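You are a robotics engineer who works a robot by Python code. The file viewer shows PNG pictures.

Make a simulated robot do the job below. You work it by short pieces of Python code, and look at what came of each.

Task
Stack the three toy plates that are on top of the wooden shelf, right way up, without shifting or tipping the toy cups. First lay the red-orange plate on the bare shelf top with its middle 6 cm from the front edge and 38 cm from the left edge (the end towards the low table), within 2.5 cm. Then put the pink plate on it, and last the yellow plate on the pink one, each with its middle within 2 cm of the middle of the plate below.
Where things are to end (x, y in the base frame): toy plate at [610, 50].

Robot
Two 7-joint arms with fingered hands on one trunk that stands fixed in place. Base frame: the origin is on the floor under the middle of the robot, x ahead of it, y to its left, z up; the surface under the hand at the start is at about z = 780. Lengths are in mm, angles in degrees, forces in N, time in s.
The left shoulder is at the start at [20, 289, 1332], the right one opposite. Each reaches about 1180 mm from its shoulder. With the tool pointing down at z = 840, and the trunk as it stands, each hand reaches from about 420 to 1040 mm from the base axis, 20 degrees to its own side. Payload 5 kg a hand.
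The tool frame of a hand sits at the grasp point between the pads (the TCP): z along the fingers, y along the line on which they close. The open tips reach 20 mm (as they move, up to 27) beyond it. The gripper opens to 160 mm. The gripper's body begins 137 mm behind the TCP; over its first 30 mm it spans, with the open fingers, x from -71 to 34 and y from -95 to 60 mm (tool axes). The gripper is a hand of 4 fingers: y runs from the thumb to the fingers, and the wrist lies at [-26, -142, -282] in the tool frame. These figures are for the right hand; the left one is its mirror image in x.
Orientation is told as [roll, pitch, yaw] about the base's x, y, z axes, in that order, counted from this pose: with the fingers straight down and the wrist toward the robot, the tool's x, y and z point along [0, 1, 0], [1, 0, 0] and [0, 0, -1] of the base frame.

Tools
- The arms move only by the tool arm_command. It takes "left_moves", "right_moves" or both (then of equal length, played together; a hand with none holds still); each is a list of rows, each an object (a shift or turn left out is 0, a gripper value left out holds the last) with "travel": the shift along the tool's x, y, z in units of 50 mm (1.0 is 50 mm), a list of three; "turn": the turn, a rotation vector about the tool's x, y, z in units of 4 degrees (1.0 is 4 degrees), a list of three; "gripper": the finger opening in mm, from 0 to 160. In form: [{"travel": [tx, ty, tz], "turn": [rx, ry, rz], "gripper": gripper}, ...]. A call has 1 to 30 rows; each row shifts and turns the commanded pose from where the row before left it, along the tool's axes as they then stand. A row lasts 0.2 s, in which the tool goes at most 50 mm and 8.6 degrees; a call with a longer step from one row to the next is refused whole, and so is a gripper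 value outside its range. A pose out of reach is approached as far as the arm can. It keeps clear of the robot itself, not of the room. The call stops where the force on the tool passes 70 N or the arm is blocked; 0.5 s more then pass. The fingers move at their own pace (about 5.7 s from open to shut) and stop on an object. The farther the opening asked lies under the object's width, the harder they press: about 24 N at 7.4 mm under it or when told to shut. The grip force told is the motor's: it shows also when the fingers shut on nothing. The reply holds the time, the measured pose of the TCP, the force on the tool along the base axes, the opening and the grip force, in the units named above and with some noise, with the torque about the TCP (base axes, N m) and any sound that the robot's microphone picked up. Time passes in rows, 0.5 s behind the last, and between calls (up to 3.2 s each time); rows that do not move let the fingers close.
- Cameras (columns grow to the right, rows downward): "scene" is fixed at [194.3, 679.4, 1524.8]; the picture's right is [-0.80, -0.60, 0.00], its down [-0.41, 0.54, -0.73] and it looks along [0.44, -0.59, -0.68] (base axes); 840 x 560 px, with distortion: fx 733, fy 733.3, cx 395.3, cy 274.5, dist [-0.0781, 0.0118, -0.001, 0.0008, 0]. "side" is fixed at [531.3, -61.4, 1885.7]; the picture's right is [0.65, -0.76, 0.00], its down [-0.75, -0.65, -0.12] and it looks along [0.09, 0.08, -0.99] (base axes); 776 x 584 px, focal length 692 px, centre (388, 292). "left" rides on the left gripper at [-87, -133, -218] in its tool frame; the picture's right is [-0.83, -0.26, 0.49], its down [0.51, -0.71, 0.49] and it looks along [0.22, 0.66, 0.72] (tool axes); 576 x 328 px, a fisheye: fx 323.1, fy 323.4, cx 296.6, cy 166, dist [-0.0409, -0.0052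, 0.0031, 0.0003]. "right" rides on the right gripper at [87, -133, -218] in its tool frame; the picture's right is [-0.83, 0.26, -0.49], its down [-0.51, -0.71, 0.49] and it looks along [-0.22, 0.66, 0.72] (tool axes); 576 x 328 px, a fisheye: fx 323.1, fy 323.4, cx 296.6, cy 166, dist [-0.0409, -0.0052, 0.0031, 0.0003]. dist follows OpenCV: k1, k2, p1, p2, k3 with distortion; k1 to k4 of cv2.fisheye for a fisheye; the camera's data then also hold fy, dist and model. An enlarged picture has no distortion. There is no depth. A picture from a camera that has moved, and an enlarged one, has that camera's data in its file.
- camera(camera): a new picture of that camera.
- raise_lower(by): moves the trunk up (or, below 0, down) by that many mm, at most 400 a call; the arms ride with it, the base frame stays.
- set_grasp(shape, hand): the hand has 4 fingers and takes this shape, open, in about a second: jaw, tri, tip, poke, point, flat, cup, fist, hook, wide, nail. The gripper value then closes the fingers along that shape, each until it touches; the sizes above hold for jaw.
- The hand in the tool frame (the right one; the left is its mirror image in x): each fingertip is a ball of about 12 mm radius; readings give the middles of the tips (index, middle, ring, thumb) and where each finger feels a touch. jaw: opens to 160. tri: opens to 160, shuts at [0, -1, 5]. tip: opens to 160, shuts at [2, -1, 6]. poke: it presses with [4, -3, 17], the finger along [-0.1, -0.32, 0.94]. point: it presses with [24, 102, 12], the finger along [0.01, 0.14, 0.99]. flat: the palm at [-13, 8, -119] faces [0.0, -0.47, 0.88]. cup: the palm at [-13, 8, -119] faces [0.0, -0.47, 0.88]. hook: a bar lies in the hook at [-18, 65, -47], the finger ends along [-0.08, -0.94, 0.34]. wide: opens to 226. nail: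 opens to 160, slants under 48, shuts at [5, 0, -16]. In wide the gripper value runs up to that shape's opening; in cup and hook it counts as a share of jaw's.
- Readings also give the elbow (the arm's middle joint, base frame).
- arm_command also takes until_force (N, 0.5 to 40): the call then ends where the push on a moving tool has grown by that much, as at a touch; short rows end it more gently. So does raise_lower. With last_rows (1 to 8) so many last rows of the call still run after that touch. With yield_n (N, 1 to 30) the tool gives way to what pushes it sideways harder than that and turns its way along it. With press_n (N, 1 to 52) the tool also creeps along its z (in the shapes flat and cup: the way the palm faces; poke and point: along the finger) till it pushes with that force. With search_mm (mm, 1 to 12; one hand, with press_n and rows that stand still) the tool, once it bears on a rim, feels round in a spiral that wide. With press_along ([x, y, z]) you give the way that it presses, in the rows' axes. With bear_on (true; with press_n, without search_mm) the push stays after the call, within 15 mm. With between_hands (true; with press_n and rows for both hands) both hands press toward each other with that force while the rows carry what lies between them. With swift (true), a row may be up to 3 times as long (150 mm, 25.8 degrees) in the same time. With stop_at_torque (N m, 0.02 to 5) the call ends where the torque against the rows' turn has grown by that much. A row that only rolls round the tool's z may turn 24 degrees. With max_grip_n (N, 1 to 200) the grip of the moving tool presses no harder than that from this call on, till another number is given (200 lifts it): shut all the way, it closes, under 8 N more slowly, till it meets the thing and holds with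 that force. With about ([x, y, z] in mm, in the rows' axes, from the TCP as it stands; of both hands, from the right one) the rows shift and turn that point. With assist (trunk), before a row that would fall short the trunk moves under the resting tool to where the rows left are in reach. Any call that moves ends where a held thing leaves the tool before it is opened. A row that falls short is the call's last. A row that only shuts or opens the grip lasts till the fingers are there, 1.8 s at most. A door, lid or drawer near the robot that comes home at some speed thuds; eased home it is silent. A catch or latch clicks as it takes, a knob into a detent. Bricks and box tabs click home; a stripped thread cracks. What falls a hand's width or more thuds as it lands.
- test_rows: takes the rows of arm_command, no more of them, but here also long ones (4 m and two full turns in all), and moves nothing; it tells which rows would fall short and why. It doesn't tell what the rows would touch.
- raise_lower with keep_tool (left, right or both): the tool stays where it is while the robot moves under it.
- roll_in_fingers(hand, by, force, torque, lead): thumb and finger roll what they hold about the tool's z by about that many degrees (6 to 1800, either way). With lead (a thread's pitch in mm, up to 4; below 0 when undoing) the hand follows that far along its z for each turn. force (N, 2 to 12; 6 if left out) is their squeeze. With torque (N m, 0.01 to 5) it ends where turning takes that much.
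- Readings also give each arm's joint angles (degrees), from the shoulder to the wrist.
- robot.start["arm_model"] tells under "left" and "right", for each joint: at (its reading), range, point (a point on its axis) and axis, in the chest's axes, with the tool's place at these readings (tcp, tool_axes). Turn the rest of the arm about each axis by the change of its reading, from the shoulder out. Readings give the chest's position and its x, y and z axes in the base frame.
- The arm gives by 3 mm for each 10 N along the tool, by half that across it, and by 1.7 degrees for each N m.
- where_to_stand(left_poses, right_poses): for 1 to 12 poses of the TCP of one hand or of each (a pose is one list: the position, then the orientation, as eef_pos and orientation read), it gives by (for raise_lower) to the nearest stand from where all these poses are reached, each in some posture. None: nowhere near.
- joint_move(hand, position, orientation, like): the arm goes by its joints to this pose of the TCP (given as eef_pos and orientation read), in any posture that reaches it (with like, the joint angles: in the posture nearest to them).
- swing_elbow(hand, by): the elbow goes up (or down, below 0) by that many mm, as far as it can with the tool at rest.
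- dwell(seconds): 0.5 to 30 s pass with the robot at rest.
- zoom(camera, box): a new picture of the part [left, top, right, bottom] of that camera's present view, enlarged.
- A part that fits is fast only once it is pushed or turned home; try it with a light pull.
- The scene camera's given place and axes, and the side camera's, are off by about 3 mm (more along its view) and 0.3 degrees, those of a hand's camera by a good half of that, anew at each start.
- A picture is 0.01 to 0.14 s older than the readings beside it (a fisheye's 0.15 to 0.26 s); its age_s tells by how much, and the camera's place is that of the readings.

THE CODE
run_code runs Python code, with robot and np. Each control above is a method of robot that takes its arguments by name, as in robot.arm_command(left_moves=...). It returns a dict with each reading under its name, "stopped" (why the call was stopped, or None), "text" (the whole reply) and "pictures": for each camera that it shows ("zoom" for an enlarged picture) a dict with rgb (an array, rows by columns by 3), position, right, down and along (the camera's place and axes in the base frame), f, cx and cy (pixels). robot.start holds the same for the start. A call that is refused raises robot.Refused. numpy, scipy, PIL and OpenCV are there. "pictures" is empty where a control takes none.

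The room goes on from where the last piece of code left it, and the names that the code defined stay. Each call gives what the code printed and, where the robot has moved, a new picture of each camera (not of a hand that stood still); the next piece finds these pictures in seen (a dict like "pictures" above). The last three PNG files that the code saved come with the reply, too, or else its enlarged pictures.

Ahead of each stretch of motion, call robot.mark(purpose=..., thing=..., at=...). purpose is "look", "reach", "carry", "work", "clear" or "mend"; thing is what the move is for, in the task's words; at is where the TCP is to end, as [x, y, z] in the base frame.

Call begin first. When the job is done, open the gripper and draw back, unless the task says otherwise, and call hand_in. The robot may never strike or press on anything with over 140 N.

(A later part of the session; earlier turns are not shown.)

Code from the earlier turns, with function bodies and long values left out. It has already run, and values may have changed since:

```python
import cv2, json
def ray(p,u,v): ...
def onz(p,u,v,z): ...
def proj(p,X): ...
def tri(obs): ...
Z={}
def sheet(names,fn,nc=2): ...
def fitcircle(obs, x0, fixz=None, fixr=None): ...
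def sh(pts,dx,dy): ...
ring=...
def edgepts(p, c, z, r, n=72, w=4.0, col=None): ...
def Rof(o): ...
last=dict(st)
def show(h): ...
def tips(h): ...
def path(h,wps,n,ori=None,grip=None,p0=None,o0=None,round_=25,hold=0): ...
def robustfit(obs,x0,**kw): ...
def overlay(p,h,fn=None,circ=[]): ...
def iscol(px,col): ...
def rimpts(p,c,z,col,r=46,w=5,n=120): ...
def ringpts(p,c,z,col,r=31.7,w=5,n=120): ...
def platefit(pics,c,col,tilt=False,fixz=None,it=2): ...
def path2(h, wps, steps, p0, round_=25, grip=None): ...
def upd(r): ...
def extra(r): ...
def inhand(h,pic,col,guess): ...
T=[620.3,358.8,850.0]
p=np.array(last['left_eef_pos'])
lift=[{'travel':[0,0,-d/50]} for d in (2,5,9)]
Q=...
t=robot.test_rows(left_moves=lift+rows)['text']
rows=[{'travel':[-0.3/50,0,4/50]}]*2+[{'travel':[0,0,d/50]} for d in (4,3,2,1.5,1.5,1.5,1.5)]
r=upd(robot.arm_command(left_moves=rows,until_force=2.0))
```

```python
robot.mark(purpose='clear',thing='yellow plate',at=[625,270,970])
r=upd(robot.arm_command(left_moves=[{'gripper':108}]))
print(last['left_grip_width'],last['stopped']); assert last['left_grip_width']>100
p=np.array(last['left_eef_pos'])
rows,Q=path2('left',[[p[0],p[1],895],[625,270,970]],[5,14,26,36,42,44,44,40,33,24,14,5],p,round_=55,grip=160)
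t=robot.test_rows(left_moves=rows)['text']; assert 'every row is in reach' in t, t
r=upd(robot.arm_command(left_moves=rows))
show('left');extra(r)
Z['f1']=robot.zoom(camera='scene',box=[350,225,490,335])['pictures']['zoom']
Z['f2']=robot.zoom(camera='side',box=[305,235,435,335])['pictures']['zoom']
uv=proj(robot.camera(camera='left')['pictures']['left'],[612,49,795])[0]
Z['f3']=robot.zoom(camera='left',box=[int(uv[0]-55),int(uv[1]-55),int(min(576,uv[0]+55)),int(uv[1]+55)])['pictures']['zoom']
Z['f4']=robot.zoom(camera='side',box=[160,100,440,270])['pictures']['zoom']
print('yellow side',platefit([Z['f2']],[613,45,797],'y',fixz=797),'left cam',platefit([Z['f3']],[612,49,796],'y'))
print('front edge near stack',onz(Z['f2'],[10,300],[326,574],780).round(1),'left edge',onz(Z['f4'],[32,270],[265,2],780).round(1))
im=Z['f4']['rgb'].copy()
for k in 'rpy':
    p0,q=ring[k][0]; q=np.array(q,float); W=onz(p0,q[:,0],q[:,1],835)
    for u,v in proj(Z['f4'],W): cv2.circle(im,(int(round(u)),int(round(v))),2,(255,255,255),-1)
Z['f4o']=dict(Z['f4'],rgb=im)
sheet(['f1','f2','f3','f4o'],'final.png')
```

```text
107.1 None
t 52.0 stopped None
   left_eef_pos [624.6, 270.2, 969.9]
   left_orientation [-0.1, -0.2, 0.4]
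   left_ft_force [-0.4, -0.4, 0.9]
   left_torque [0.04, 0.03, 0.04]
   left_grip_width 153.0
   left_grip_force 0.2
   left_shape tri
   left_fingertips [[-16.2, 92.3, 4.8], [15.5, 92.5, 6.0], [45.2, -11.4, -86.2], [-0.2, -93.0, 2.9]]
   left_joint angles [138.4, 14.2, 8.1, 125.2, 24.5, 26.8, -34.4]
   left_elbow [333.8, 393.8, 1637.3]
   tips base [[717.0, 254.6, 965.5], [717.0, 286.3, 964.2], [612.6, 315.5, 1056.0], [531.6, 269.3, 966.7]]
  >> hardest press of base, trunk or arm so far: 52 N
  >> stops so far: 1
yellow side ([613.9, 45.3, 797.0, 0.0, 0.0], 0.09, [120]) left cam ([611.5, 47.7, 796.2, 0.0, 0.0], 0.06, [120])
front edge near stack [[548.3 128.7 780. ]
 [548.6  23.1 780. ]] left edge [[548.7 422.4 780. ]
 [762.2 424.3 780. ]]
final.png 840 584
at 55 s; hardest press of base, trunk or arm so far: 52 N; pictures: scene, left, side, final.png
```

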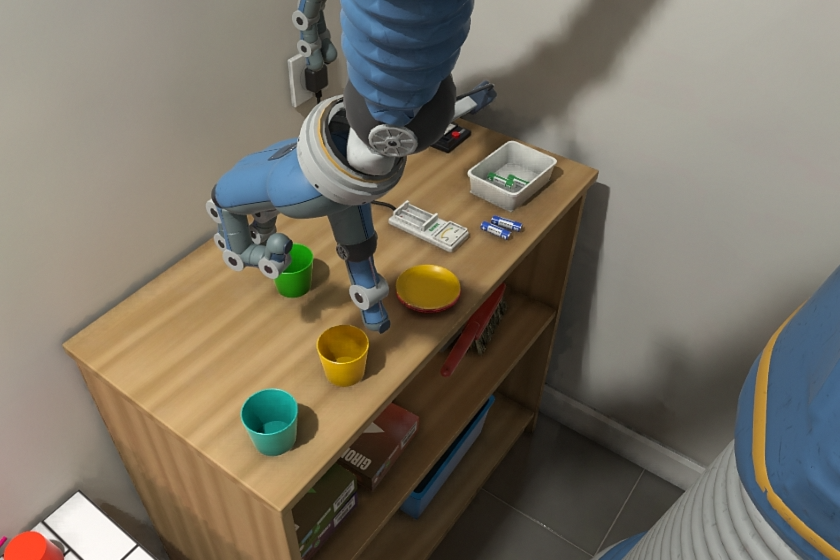

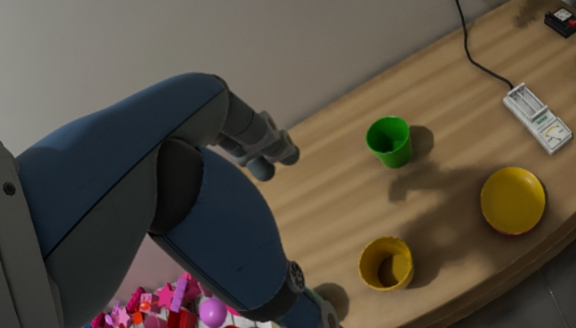

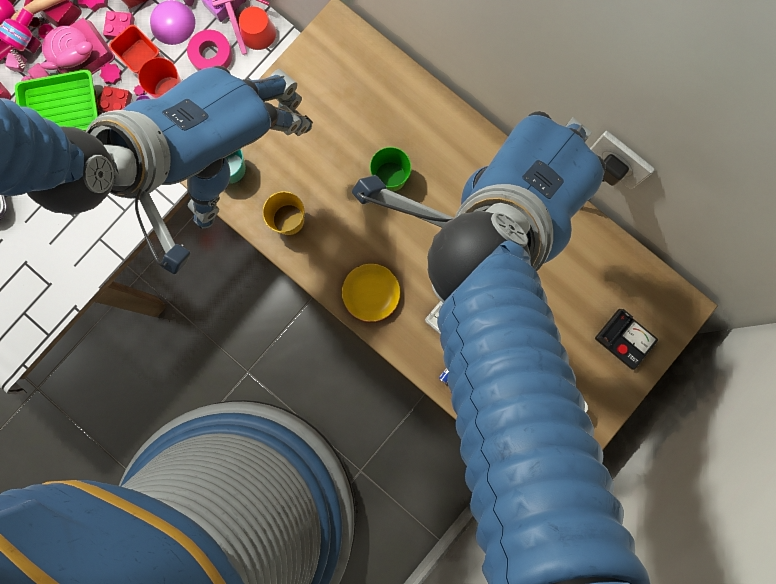

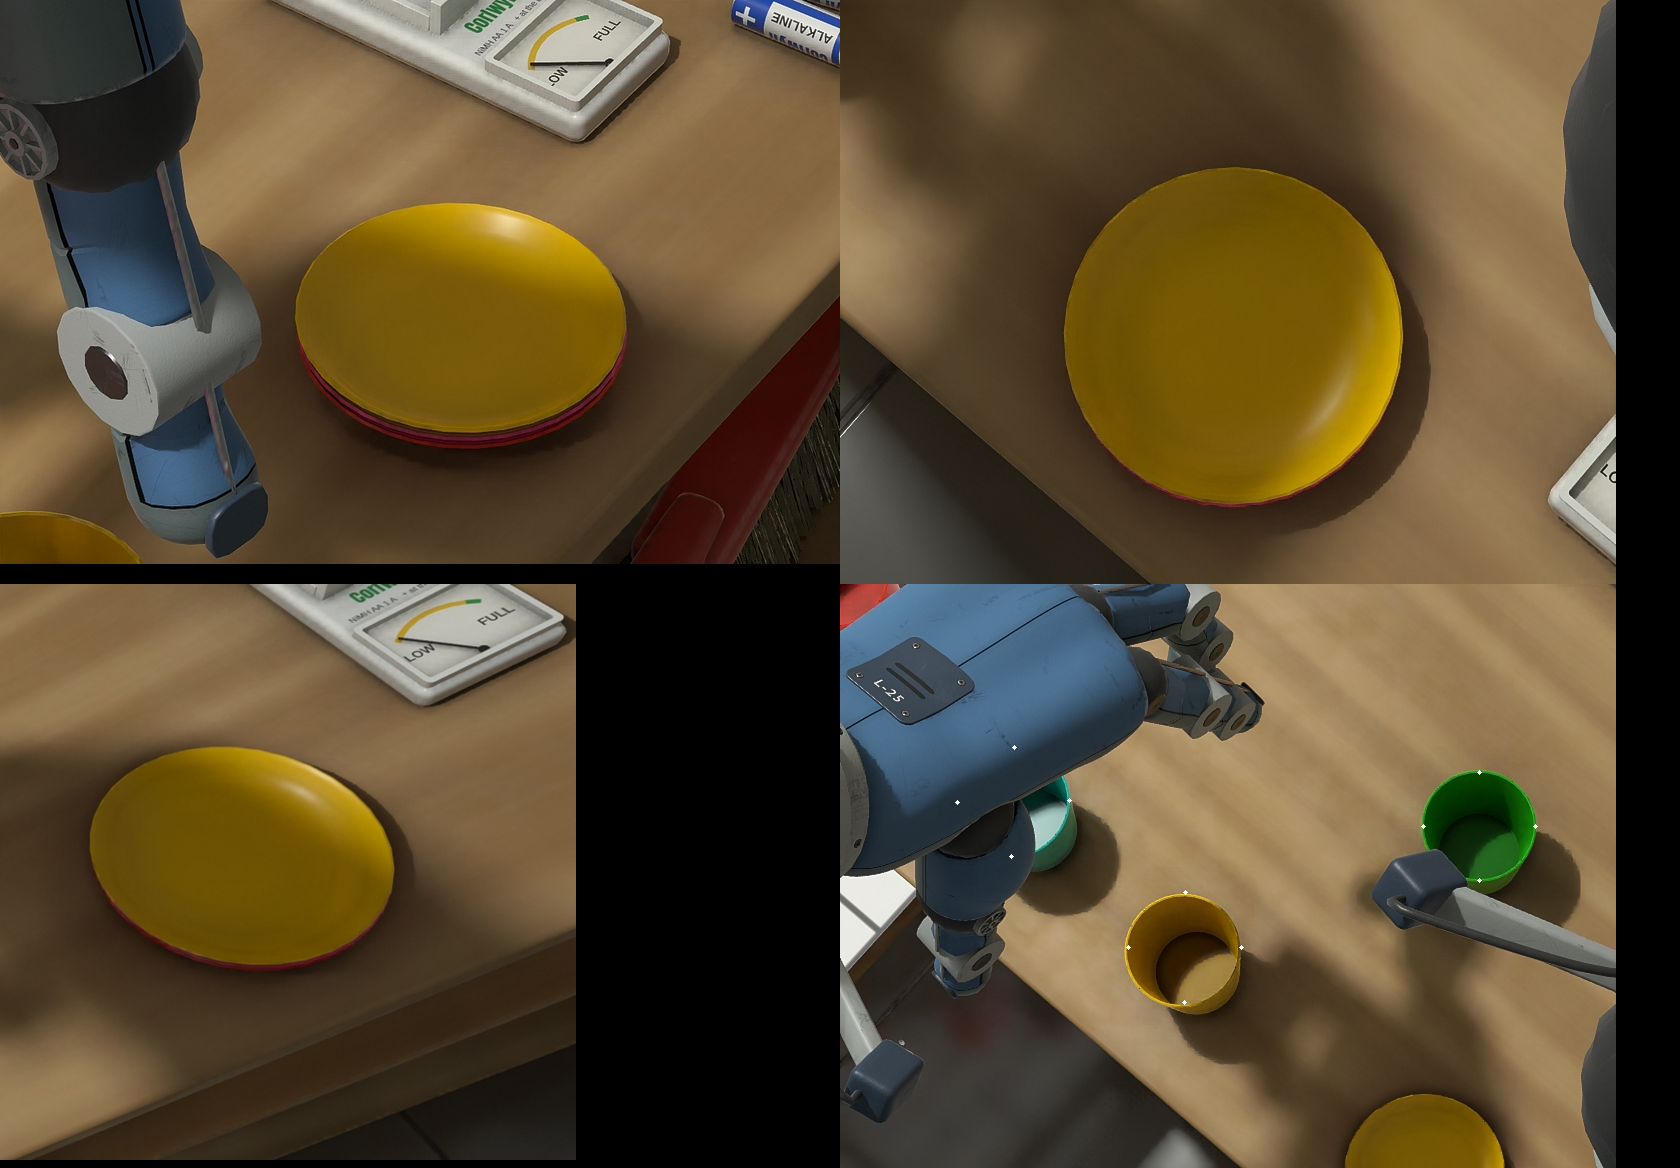

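Request:
hand_in()

```text
Handed in.
```

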